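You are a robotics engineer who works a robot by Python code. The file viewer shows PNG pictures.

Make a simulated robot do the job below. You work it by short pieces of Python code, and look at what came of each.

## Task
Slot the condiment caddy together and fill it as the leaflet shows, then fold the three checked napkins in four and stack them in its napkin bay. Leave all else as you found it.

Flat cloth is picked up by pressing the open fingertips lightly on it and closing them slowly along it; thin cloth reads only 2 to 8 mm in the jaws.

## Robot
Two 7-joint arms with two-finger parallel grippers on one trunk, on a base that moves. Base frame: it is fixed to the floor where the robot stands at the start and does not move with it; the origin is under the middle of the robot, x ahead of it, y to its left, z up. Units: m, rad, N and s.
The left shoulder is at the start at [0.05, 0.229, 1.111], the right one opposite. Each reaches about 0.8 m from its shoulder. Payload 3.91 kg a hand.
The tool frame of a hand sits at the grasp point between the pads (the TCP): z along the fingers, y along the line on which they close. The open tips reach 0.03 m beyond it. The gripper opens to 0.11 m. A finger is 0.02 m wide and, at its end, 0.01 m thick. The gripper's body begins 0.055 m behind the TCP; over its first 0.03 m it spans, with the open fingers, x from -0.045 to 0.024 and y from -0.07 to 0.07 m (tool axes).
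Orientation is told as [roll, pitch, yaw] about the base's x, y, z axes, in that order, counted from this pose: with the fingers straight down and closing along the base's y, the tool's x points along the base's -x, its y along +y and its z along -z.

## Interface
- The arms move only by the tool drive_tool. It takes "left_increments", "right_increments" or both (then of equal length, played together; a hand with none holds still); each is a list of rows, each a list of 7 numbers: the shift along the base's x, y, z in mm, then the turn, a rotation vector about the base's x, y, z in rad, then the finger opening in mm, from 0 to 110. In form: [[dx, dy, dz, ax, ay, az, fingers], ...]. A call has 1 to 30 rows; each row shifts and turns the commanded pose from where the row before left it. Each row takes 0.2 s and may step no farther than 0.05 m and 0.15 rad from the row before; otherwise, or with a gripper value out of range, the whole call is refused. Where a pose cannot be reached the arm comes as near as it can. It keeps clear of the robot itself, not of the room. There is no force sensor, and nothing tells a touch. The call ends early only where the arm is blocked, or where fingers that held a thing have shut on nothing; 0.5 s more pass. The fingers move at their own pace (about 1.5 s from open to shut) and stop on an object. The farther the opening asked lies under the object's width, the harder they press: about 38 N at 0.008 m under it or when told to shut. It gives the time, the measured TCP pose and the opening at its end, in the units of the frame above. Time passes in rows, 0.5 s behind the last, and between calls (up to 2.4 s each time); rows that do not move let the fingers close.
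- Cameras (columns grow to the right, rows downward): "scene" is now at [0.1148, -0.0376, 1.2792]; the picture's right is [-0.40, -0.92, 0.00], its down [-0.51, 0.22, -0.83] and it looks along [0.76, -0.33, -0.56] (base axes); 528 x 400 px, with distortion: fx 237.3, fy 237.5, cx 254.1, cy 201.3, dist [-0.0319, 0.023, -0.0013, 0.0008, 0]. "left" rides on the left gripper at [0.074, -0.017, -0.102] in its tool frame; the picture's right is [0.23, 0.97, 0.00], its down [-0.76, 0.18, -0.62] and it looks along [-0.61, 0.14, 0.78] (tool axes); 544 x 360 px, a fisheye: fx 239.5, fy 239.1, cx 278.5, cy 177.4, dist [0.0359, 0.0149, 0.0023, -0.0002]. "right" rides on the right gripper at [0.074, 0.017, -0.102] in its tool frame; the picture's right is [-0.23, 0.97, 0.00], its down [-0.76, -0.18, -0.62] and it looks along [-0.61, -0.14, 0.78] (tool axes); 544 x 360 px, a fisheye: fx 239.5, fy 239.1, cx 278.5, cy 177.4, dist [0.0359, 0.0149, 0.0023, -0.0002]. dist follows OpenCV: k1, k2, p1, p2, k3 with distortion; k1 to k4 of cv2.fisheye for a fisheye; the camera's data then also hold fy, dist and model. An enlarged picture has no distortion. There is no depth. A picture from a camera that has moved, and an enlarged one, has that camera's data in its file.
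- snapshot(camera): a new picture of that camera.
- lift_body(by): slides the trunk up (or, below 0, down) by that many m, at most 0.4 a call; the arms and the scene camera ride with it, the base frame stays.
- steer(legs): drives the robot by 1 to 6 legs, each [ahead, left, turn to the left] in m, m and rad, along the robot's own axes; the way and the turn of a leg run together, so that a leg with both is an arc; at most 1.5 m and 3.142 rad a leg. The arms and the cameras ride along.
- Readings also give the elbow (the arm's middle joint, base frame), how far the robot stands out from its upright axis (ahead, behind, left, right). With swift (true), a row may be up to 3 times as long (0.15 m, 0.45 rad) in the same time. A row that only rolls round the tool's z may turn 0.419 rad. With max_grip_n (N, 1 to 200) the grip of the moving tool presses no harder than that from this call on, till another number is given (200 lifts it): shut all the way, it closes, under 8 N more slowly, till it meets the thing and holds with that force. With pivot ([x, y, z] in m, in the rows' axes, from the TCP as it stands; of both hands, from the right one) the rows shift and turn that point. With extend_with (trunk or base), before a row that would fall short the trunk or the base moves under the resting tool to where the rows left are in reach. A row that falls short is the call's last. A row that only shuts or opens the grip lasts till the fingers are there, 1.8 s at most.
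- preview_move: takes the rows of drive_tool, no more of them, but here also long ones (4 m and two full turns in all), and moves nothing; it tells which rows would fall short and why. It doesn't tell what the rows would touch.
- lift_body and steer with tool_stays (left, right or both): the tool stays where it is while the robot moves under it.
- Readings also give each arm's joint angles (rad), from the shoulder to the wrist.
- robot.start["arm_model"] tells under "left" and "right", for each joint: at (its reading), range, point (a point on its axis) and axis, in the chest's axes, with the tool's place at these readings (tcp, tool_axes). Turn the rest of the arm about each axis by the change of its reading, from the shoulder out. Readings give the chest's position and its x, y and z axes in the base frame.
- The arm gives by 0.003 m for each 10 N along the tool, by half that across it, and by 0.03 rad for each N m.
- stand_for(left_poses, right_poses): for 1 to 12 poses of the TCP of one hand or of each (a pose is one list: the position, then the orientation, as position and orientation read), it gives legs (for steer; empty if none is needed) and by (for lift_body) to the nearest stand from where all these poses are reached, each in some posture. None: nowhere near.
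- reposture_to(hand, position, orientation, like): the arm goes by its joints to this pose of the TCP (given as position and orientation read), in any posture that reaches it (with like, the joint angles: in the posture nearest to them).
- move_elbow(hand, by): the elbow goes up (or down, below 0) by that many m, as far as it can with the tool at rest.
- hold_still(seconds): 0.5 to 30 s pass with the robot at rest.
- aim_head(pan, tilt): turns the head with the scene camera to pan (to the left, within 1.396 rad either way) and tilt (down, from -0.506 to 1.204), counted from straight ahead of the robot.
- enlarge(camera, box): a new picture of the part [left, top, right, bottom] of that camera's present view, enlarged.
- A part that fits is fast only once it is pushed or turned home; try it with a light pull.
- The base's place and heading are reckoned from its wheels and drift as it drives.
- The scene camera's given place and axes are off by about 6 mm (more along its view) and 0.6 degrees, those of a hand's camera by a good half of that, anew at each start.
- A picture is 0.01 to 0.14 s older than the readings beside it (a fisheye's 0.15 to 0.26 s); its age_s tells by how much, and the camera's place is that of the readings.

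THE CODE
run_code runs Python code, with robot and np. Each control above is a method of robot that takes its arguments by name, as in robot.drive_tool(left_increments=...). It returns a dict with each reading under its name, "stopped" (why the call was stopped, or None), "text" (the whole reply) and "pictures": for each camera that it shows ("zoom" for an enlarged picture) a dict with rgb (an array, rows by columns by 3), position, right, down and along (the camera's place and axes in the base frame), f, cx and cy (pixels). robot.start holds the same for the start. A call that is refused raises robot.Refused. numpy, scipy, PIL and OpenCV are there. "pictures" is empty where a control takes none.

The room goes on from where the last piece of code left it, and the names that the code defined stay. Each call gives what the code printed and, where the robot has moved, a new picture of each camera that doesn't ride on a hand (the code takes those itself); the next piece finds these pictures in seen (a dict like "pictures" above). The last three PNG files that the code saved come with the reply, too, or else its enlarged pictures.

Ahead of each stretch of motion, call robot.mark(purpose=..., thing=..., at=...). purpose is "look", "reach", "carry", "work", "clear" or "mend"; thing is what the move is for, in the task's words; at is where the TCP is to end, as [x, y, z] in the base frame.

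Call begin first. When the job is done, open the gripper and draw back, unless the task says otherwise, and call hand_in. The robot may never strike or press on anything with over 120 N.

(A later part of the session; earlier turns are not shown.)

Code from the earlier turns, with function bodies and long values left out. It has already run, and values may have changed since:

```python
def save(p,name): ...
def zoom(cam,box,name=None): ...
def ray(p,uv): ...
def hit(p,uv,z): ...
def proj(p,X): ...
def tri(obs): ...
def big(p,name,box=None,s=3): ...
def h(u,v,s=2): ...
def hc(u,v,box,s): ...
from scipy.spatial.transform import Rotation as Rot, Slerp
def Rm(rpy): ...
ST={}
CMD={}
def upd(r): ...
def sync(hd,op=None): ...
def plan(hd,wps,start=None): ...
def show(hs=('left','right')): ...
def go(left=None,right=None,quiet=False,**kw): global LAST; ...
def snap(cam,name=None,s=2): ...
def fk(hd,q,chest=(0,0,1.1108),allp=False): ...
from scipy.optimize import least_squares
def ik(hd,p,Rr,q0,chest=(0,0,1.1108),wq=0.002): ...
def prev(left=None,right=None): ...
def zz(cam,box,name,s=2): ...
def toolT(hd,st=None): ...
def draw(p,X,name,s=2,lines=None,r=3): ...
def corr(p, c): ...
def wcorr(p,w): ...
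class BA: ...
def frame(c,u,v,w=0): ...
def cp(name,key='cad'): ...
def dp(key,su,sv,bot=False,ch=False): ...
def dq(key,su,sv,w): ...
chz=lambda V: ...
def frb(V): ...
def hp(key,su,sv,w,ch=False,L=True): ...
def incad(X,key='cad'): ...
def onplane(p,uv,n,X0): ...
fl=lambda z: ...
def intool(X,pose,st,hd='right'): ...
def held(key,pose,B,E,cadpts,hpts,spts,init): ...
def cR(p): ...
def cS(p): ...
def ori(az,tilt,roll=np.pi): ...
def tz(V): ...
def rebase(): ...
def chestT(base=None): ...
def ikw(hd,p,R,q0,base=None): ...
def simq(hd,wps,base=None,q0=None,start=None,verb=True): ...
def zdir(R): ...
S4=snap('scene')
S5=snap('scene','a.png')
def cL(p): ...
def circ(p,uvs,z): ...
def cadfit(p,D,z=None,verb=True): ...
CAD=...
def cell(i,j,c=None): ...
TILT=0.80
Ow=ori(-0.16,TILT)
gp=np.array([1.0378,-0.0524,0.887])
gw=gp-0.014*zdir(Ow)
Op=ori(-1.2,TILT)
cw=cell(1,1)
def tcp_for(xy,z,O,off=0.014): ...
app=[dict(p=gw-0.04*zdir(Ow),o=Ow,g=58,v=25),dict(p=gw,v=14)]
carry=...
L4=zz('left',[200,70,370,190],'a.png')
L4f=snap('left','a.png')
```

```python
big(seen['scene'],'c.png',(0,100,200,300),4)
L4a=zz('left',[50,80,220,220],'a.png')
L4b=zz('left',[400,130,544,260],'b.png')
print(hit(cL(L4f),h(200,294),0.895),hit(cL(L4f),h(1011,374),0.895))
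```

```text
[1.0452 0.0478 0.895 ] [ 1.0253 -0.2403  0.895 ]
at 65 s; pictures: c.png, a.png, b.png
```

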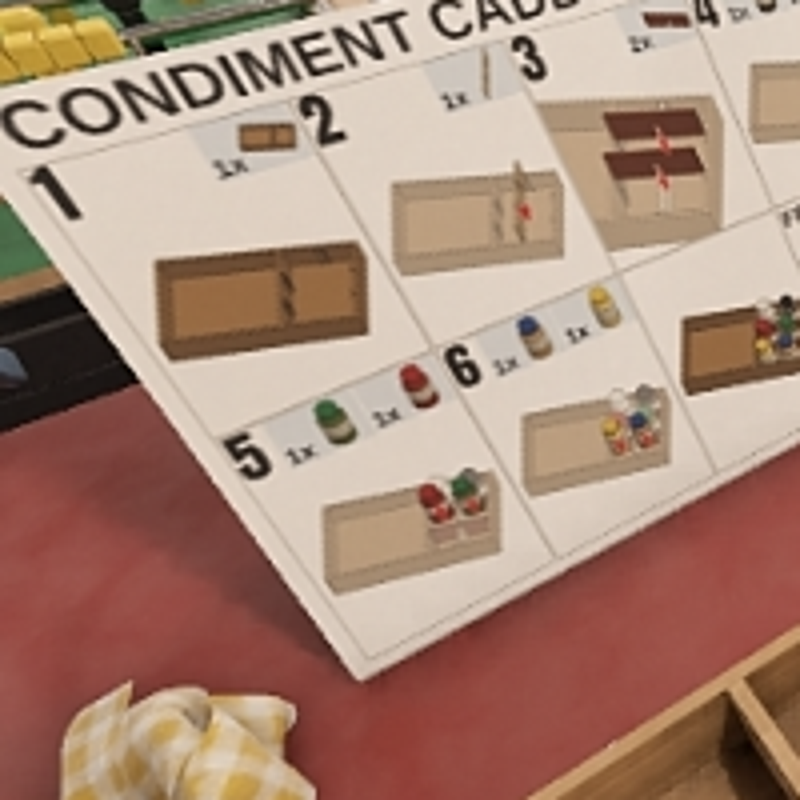

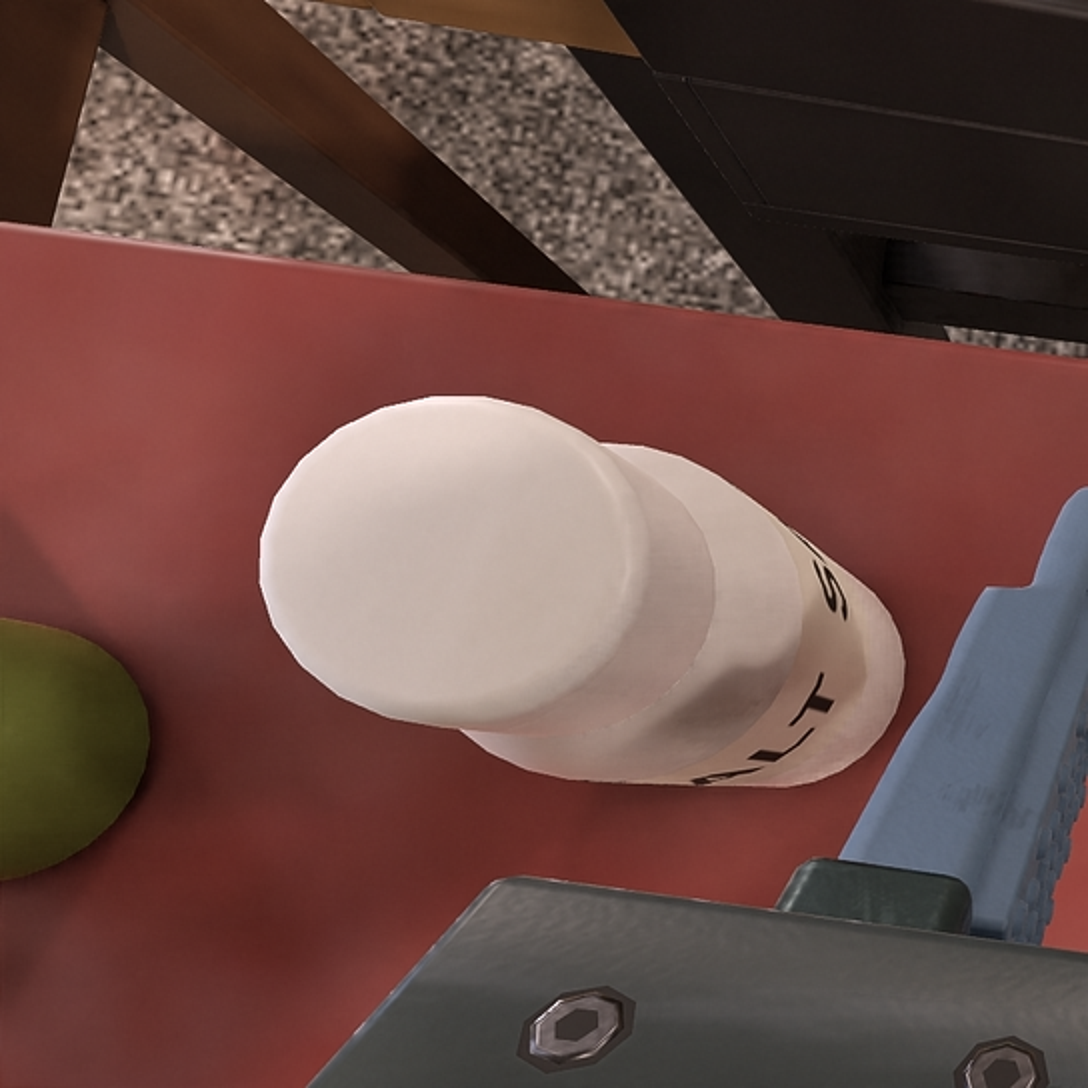

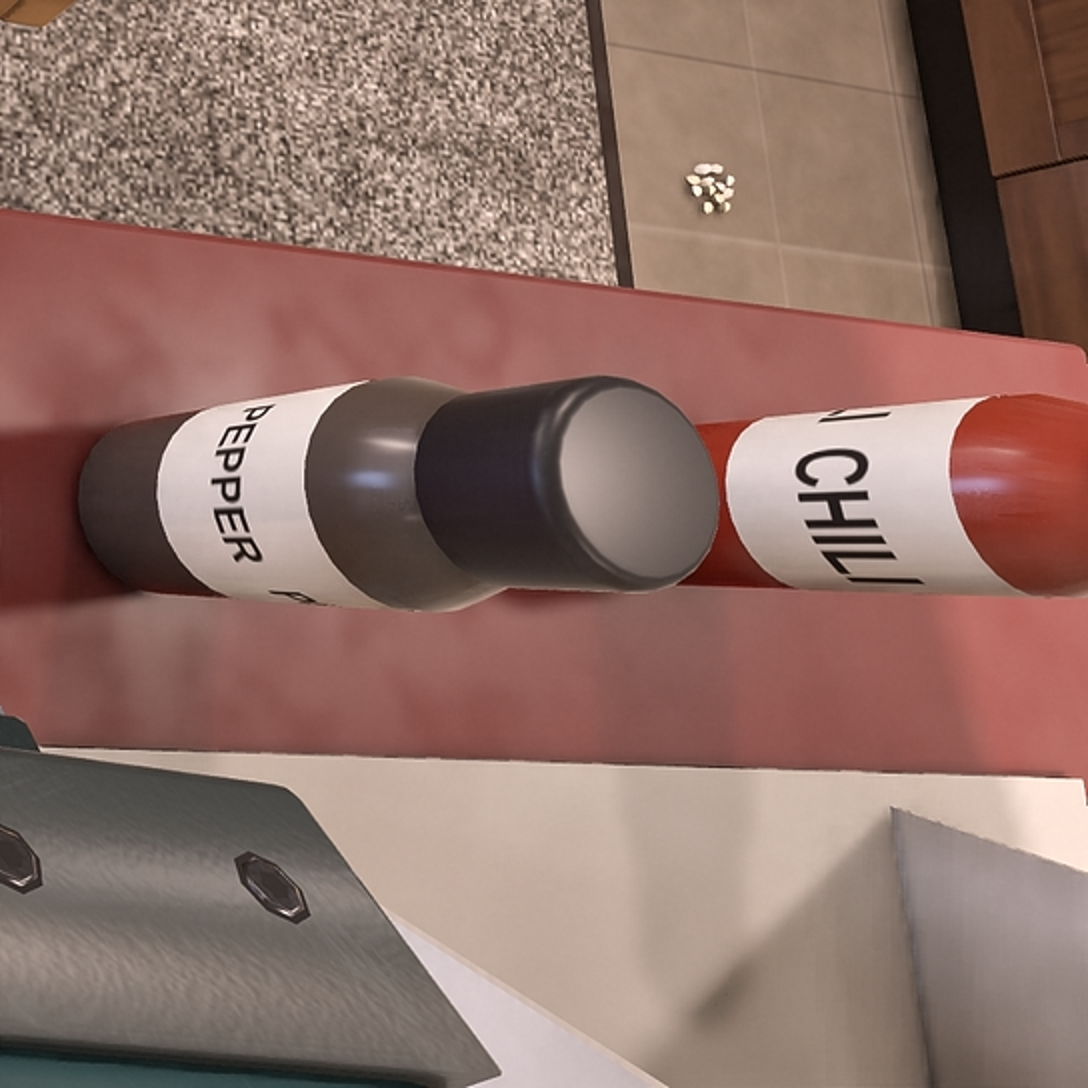

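```python
cc,d=circ(cL(L4a),[(460,395),(330,440),(260,565),(310,675),(450,726),(590,680),(648,560),(590,432)],0.894); print(cc,d)
Ow=ori(-0.08,TILT); gp=np.r_[cc,0.887]; gw=gp-0.014*zdir(Ow)
robot.mark(purpose='mend',thing='the white salt jar',at=list(gw))
p0=CMD['left'][0]
go(left=[dict(p=p0-0.055*zdir(Ow)+[0,0.01,0.005],v=30),dict(p=gw-0.06*zdir(Ow)+[0,-0.015,0.005],o=Ow,v=30),dict(p=gw-0.045*zdir(Ow),v=20),dict(p=gw,v=14)])
L5=zz('left',[200,70,370,190],'a.png')
```

```text
[1.046  0.0493] 0.038508916343158735
left [1.0363 0.0499 0.8966] [-0.002  0.804  3.063] open 0.058 q [1.398, 0.478, -1.497, 0.841, -2.065, 0.73, 0.545] elb [0.6209, 0.1672, 1.0628]
t 67.5 base [0.2655, -0.163, -0.069] chest [0.2672, -0.1638, 1.1104]
at 67 s; pictures: scene, a.png
```

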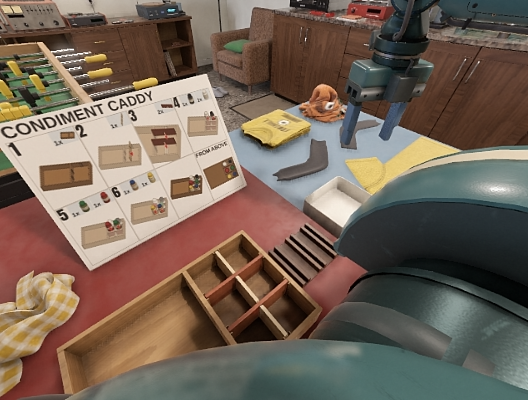

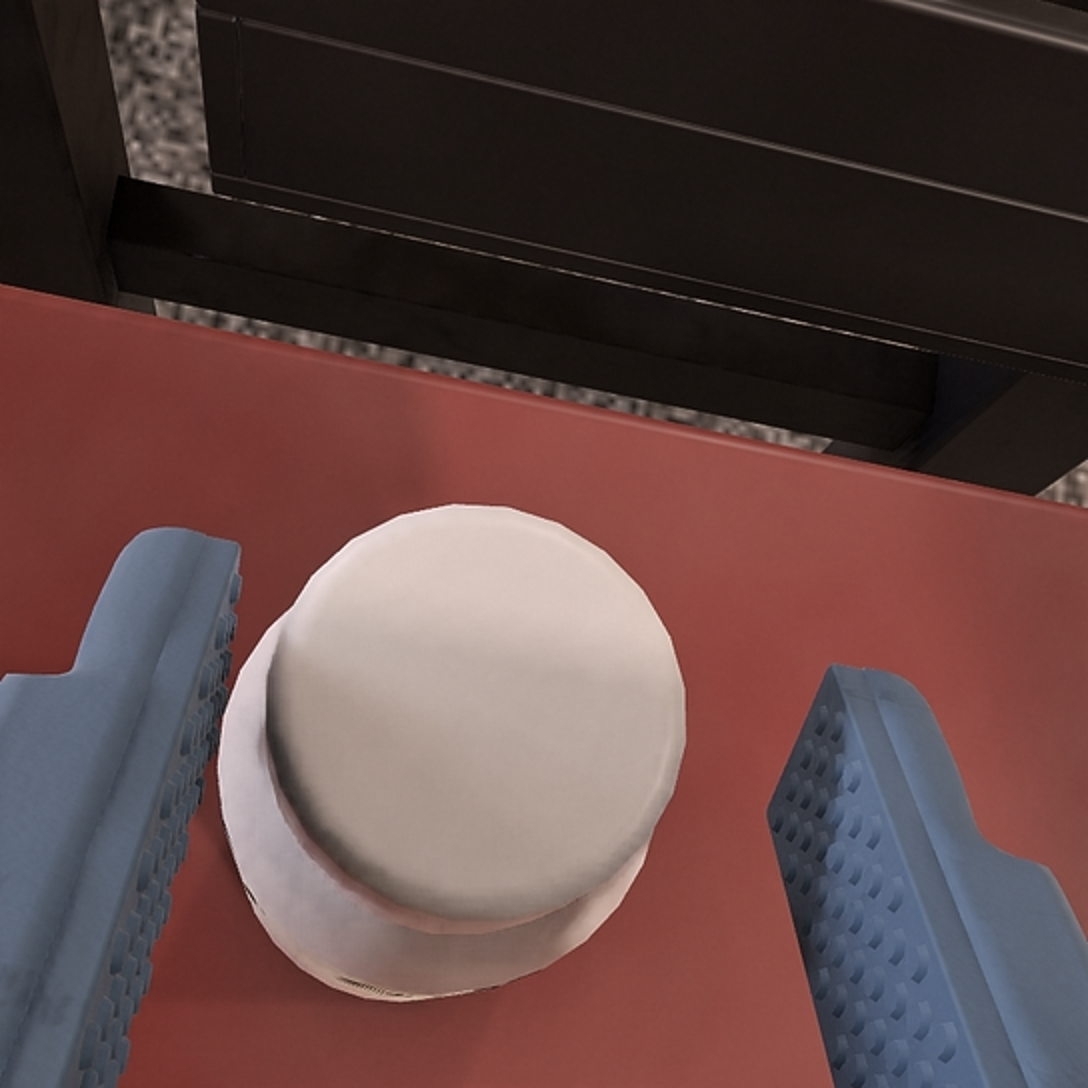

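```python
capuv=[(460,504),(340,545),(267,700),(320,850),(480,922),(630,860),(686,720),(610,555)]
for z in(0.892,0.894,0.897): print(circ(cL(L5),capuv,z))
cc,d=circ(cL(L5),capuv,0.894)
dy=cc[1]-gp[1]; print(dy)
robot.mark(purpose='reach',thing='the white salt jar',at=list(gw))
go(left=[dict(d=[0,dy,0],n=1,g=44),dict(g=0,n=1)],max_grip_n=25)
L6=zz('left',[200,70,370,190],'a.png')
```

```text
(array([1.0511, 0.0548]), np.float64(0.03804709051779295))
(array([1.0506, 0.0551]), np.float64(0.03741143521206618))
(array([1.0499, 0.0555]), np.float64(0.036457952253435746))
0.005800290659121687
left [1.0362 0.0554 0.8977] [0.    0.806 3.063] open 0.0391 q [1.396, 0.489, -1.494, 0.845, -2.058, 0.724, 0.531] elb [0.62, 0.1699, 1.0632]
t 68.8 base [0.2655, -0.163, -0.069] chest [0.2671, -0.1639, 1.1104]
at 69 s; pictures: scene, a.png
```

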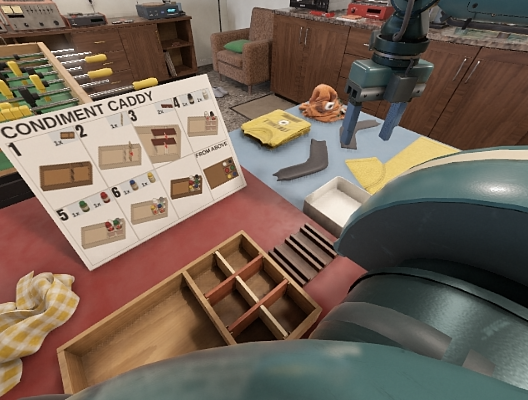

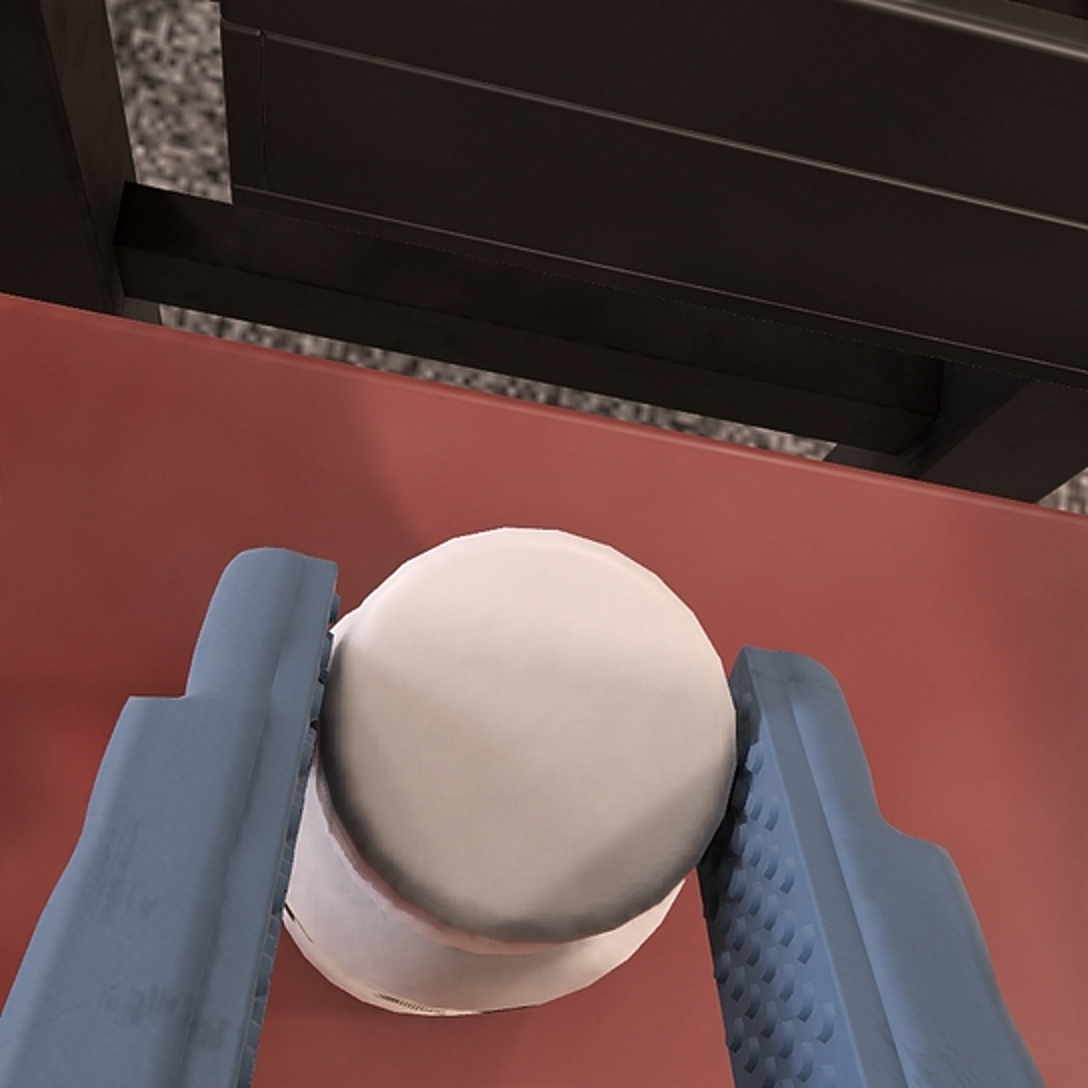

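```python
robot.mark(purpose='carry',thing='the white salt jar',at=list(tcp_for(cw,0.893,Op)))
g0=CMD['left'][0]
go(left=[dict(p=g0+[-0.003,0,0.025],v=12),dict(p=g0+[-0.04,-0.015,0.075])])
L7=zz('left',[200,70,370,190],'a.png')
assert ST['left_opening']>0.03
go(left=[dict(p=[0.82,-0.04,1.02],o=ori(-0.35,TILT)),dict(p=[0.67,-0.17,1.01],o=ori(-0.85,TILT)),dict(p=tcp_for(cw,0.968,Op,0.02),o=Op,v=30)])
L8=zz('left',[170,70,400,230],'b.png')
S8=zz('scene',[130,170,300,298],'c.png')
```

```text
left [0.9961 0.0416 0.9717] [0.002 0.803 3.063] open 0.0382 q [1.51, 0.635, -1.484, 1.194, -2.117, 0.932, 0.7] elb [0.604, 0.2111, 1.0961]
t 70.2 base [0.2655, -0.163, -0.069] chest [0.2675, -0.1639, 1.1104]
left [ 0.5636 -0.3082  0.9814] [0.002 0.799 1.941] open 0.0382 q [1.55, 0.229, -1.543, 2.236, -2.229, 1.115, 1.021] elb [0.6419, 0.091, 1.1048]
t 74.3 base [0.2655, -0.163, -0.069] chest [0.2674, -0.1638, 1.1103]
at 74 s; pictures: scene, a.png, b.png, c.png
```

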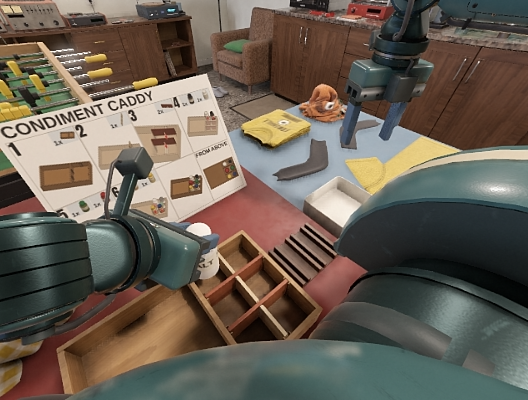

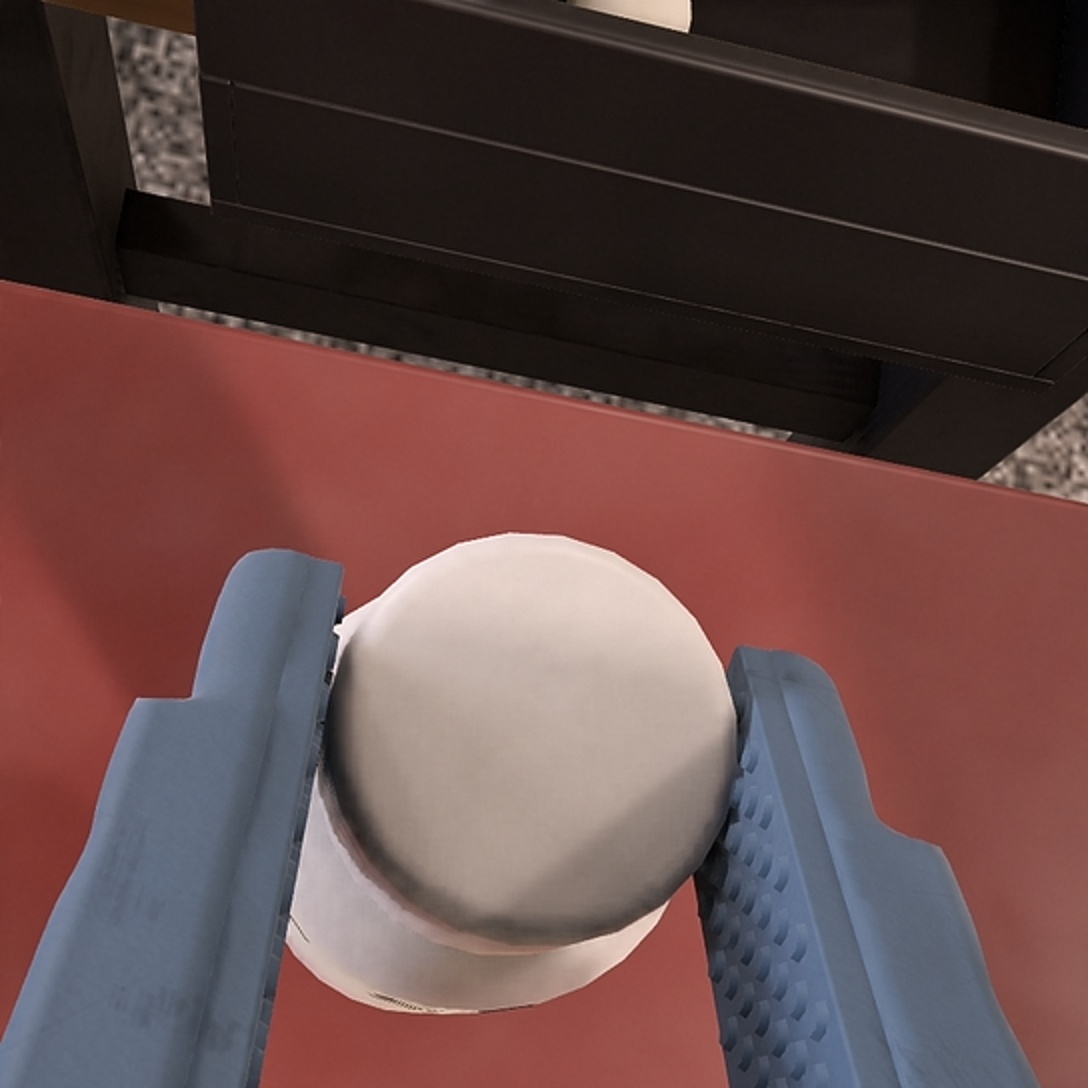

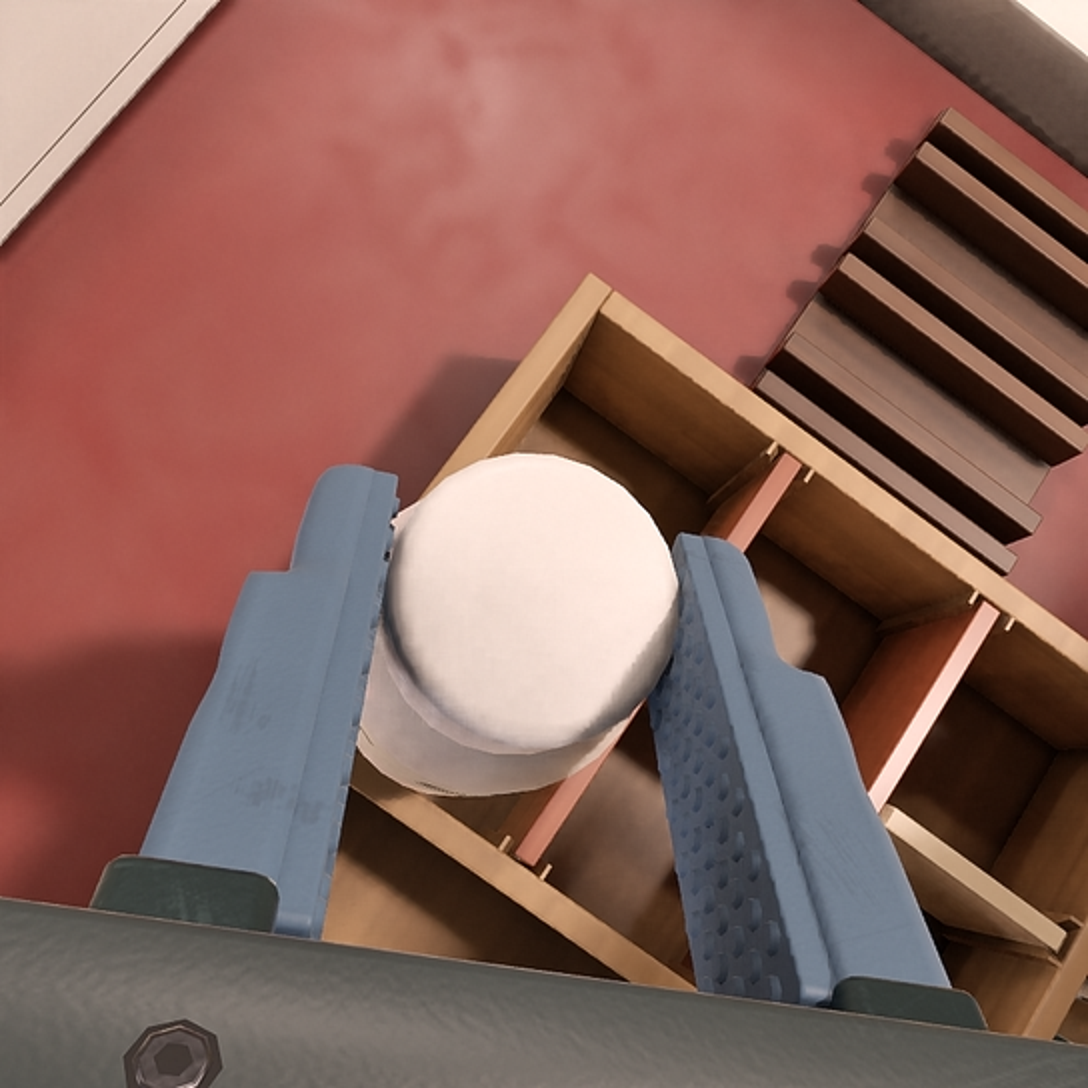

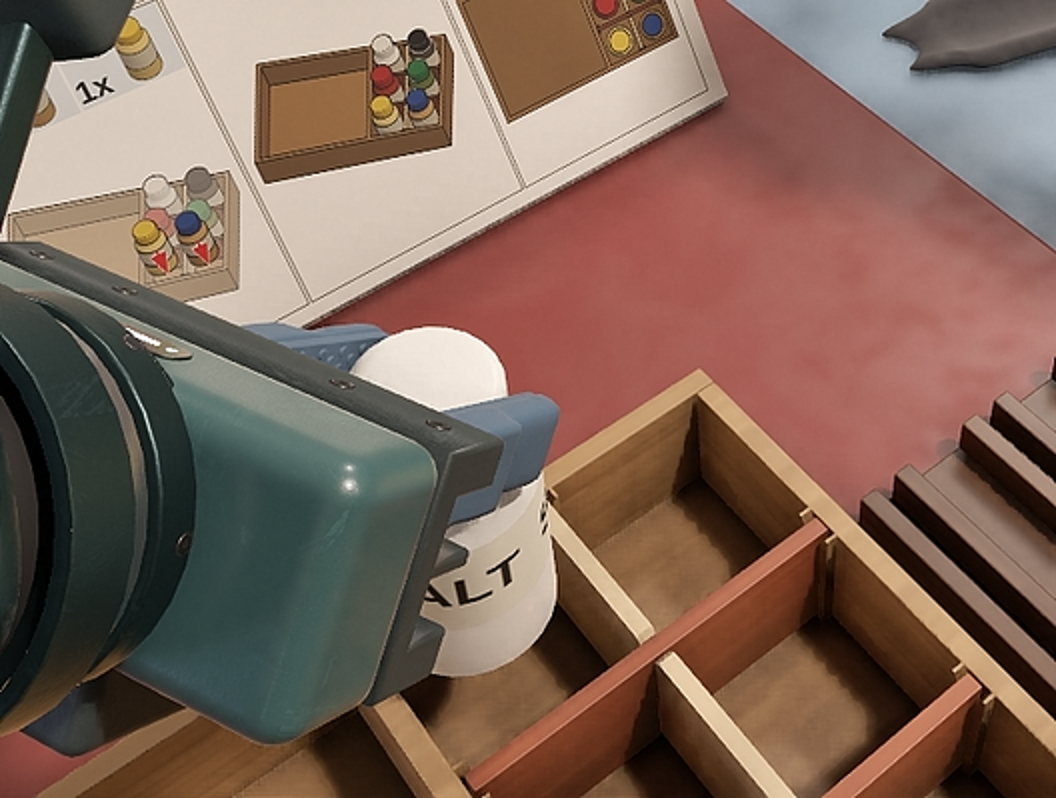

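```python
l8=cL(L8); s8=cS(S8)
cl=cadfit(l8,{'FRo':(591,272),'FRi':(598,314),'r1':(777,444),'r2':(812,470),'r3':(978,593),'r4':(1013,620),'m1':(500,849),'m2':(541,878)})
cs=cadfit(s8,{'FRo':(699,368),'FRi':(697,394),'r1':(809,509),'r2':(833,536),'r3':(962,664),'r4':(994,697),'FMl':(361,708)})
def rel(xy,c): return Rot.from_euler('z',-c[2]).apply(np.r_[xy[0]-c[0],xy[1]-c[1],0])[:2]*1000
zb=ST['left_position'][2]-0.102
a,d=circ(s8,[(440,674),(480,676),(520,657),(548,625),(556,590)],zb); print('scene foot',rel(a,cs),d)
a,d=circ(l8,[(525,453),(440,482),(386,595),(420,690),(530,745),(630,705),(677,600),(630,495)],zb+0.098); print('hand cap',a,rel(a,cl),d)
a,d=circ(l8,[(358,745),(400,783),(470,797),(540,786),(580,768)],zb+0.001); print('hand foot',a,rel(a,cl),d)
```

```text
cad [ 0.4914 -0.3568 -0.0839  0.8554] rms 0.6624051945090006
cad [ 0.4951 -0.3573  0.02    0.8391] rms 6.608482970698267
scene foot [71.738  40.0389] 0.04593244275405339
hand cap [ 0.5679 -0.3205] [73.1058 42.603 ] 0.0369184900440506
hand foot [ 0.5692 -0.3342] [75.6418 29.0951] 0.07514720182523434
at 74 s; pictures: none, as the robot has not moved
```

```python
cs=cadfit(s8,{'FRo':(699,368),'FRi':(697,394),'r1':(809,509),'r2':(833,536),'r3':(962,664),'r4':(994,697),'m1':(467,768)})
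def fitfoot(p,uvs,z,r):
    P=hit(p,[h(*u) for u in uvs],z)[:,:2]; v=P.mean(0)-np.array(p['position'])[:2]
    s=least_squares(lambda c:np.linalg.norm(P-c,axis=1)-r,P.mean(0)+v/np.linalg.norm(v)*r); return s.x,np.abs(s.fun).max()
a,d=fitfoot(s8,[(440,674),(480,676),(520,657),(548,625),(556,590)],zb,0.0245); print('scene foot',a,rel(a,cs),d)
a,d=circ(s8,[(352,375),(385,340),(440,326),(490,347),(508,390)],zb+0.098); print('scene cap',a,rel(a,cs),d)
a,d=fitfoot(l8,[(358,745),(400,783),(470,797),(540,786)],zb+0.003,0.0245); print('hand foot',a,rel(a,cl),d)
```

```text
cad [ 0.4994 -0.3525 -0.0638  0.8471] rms 1.3057013667955182
scene foot [ 0.5679 -0.316 ] [66.0912 40.8641] 0.0005391525145336251
scene cap [ 0.5637 -0.3176] [61.9298 38.9052] 0.0377033768591143
hand foot [ 0.5652 -0.3199] [70.4318 42.9718] 0.0017543684422033738
at 74 s; pictures: none, as the robot has not moved
```

```python
p1=CMD['left'][0]+[-0.0025,-0.0078,0]
go(left=[dict(p=[p1[0],p1[1],0.968],v=10),dict(p=[p1[0],p1[1],0.915],v=14),dict(p=[p1[0],p1[1],0.9035],v=6)])
S9=zz('scene',[150,190,320,318],'c.png')
L9=zz('left',[170,70,400,230],'b.png')
```

```text
left [ 0.5611 -0.3152  0.9124] [0.004 0.82  1.941] open 0.0382 q [1.396, 0.213, -1.693, 2.197, -2.494, 1.052, 1.063] elb [0.6371, 0.0871, 1.0539]
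t 76.1 base [0.2655, -0.1629, -0.069] chest [0.2668, -0.163, 1.1103]
at 76 s; pictures: scene, c.png, b.png
```

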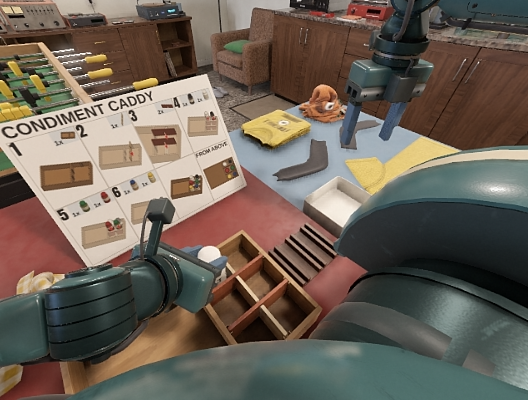

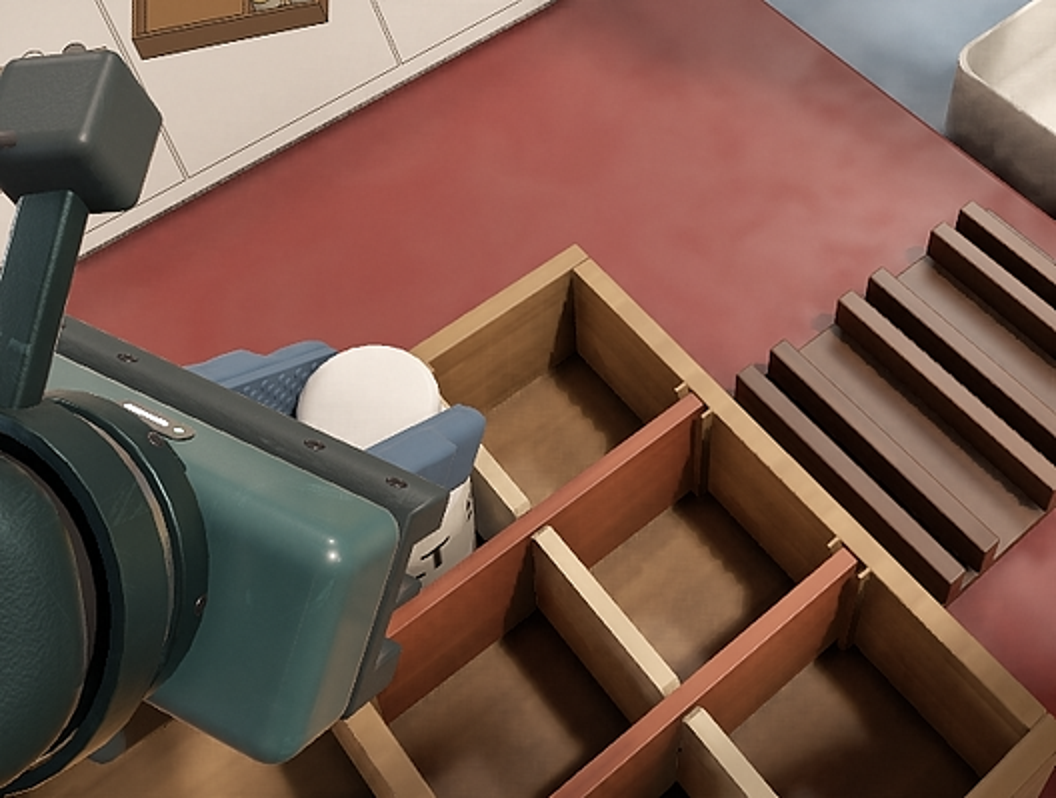

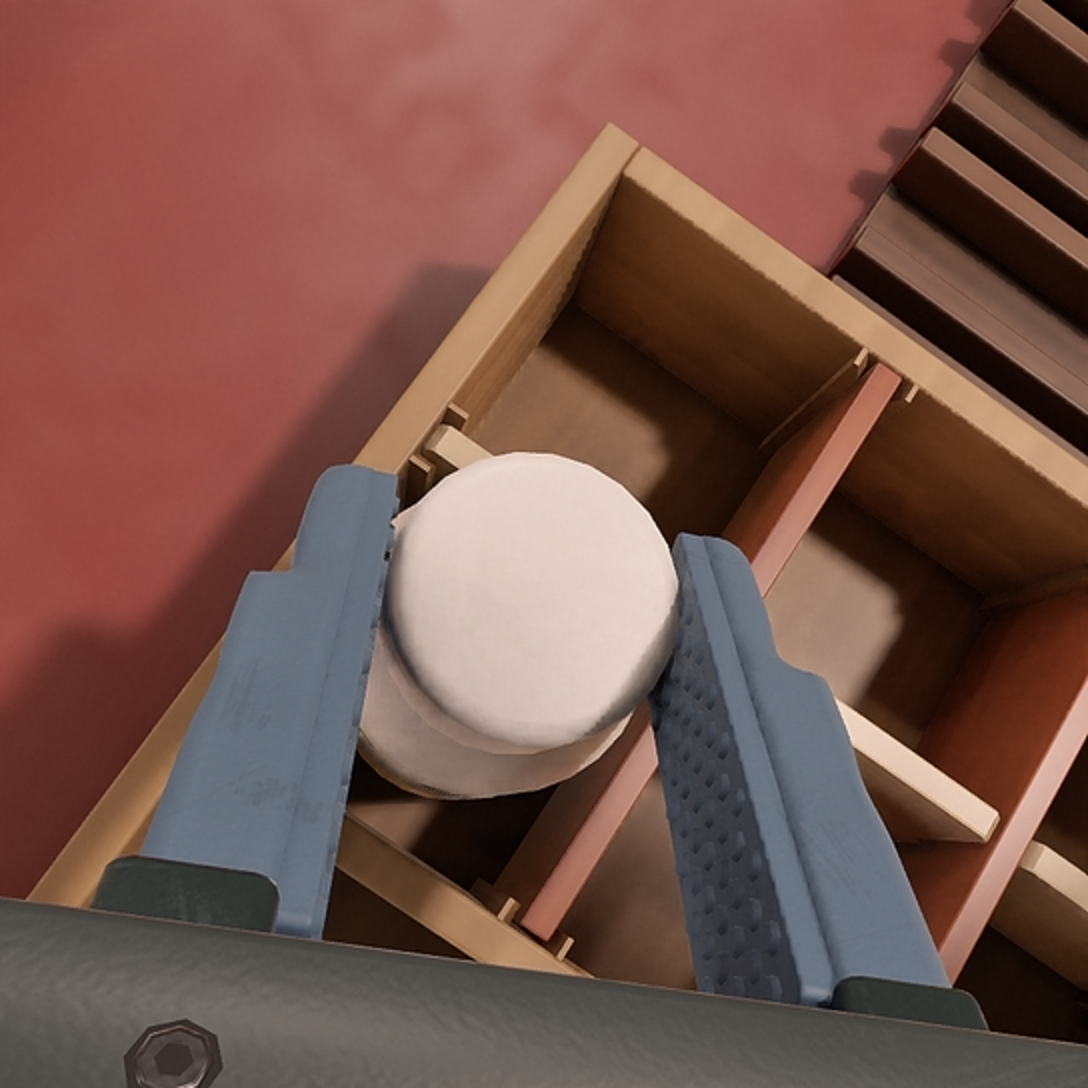

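```python
cl=cadfit(cL(L9),{'FRo':(609,122),'FRi':(623,175),'r1':(866,349),'r2':(916,385),'fr':(452,402),'fl':(414,455),'m1':(501,918),'m2':(562,958)})
print(circ(cL(L9),[(525,452),(440,482),(386,595),(420,690),(530,745),(630,705),(677,600),(630,495)],cl[3]+0.049))
robot.mark(purpose='clear',thing='the white salt jar',at=[0.62,-0.12,1.02])
p1=CMD['left'][0].copy(); p1[2]=0.9115
go(left=[dict(p=p1,v=9),dict(g=56,n=1)],quiet=True)
go(left=[dict(p=p1-0.05*zdir(Op)+[0,0,0.02],v=25),dict(p=[0.66,-0.13,1.03],o=ori(-0.8,TILT))])
S10=zz('scene',[150,190,320,318],'c.png')
```

```text
cad [ 0.4952 -0.3538 -0.0675  0.8564] rms 0.5959660238634382
(array([ 0.5653, -0.3287]), np.float64(0.038023383980015035))
left [ 0.6602 -0.13    1.0297] [-0.004  0.805  2.339] open 0.0562 q [1.644, 0.855, -1.426, 2.412, -2.018, 1.145, 0.946] elb [0.5649, 0.2669, 1.129]
t 79.1 base [0.2655, -0.163, -0.069] chest [0.2673, -0.1639, 1.1097]
at 79 s; pictures: scene, c.png
```

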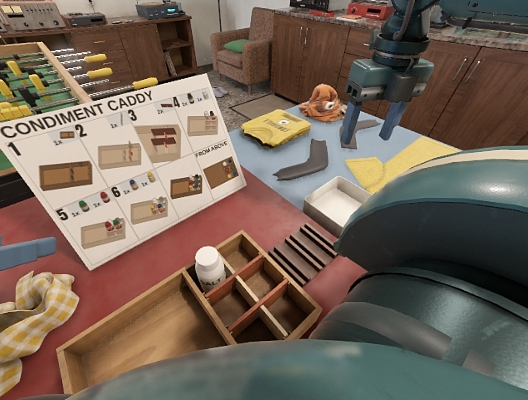

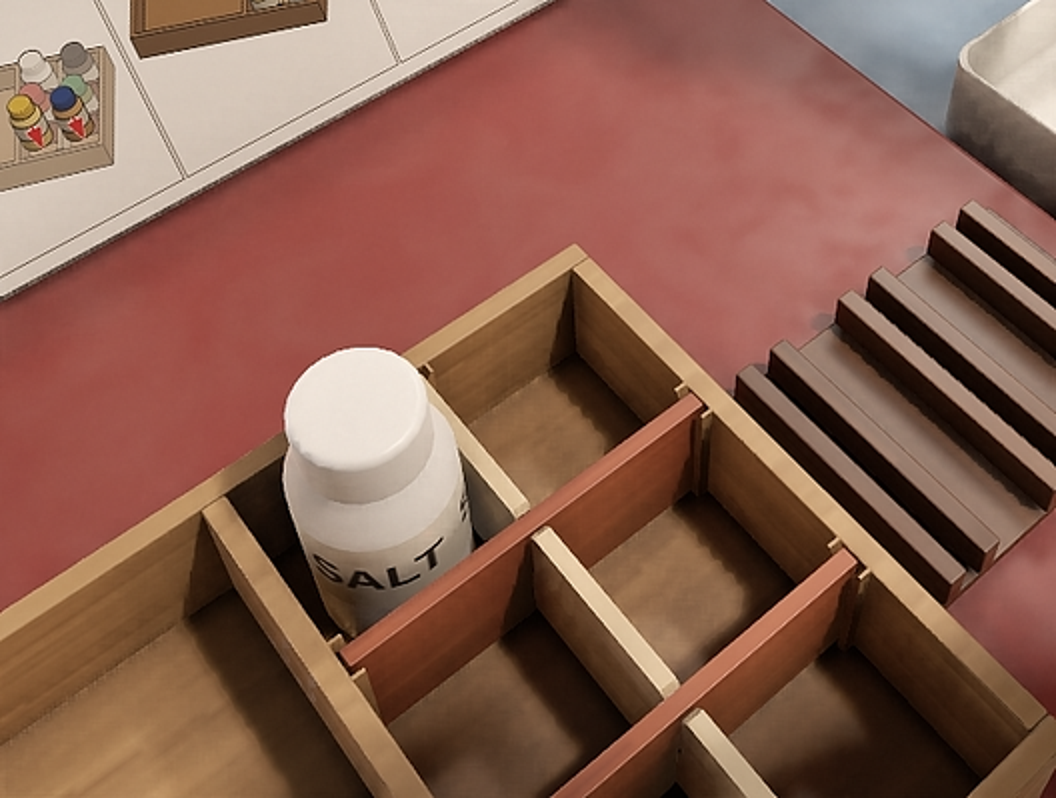

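```python
S11=snap('scene'); 
S11a=zz('scene',[0,60,260,280],'a.png')
big(S4,'b.png',(200,120,440,290),4)
L10=snap('left','c.png')
```

```text
at 79 s; pictures: a.png, b.png, c.png
```

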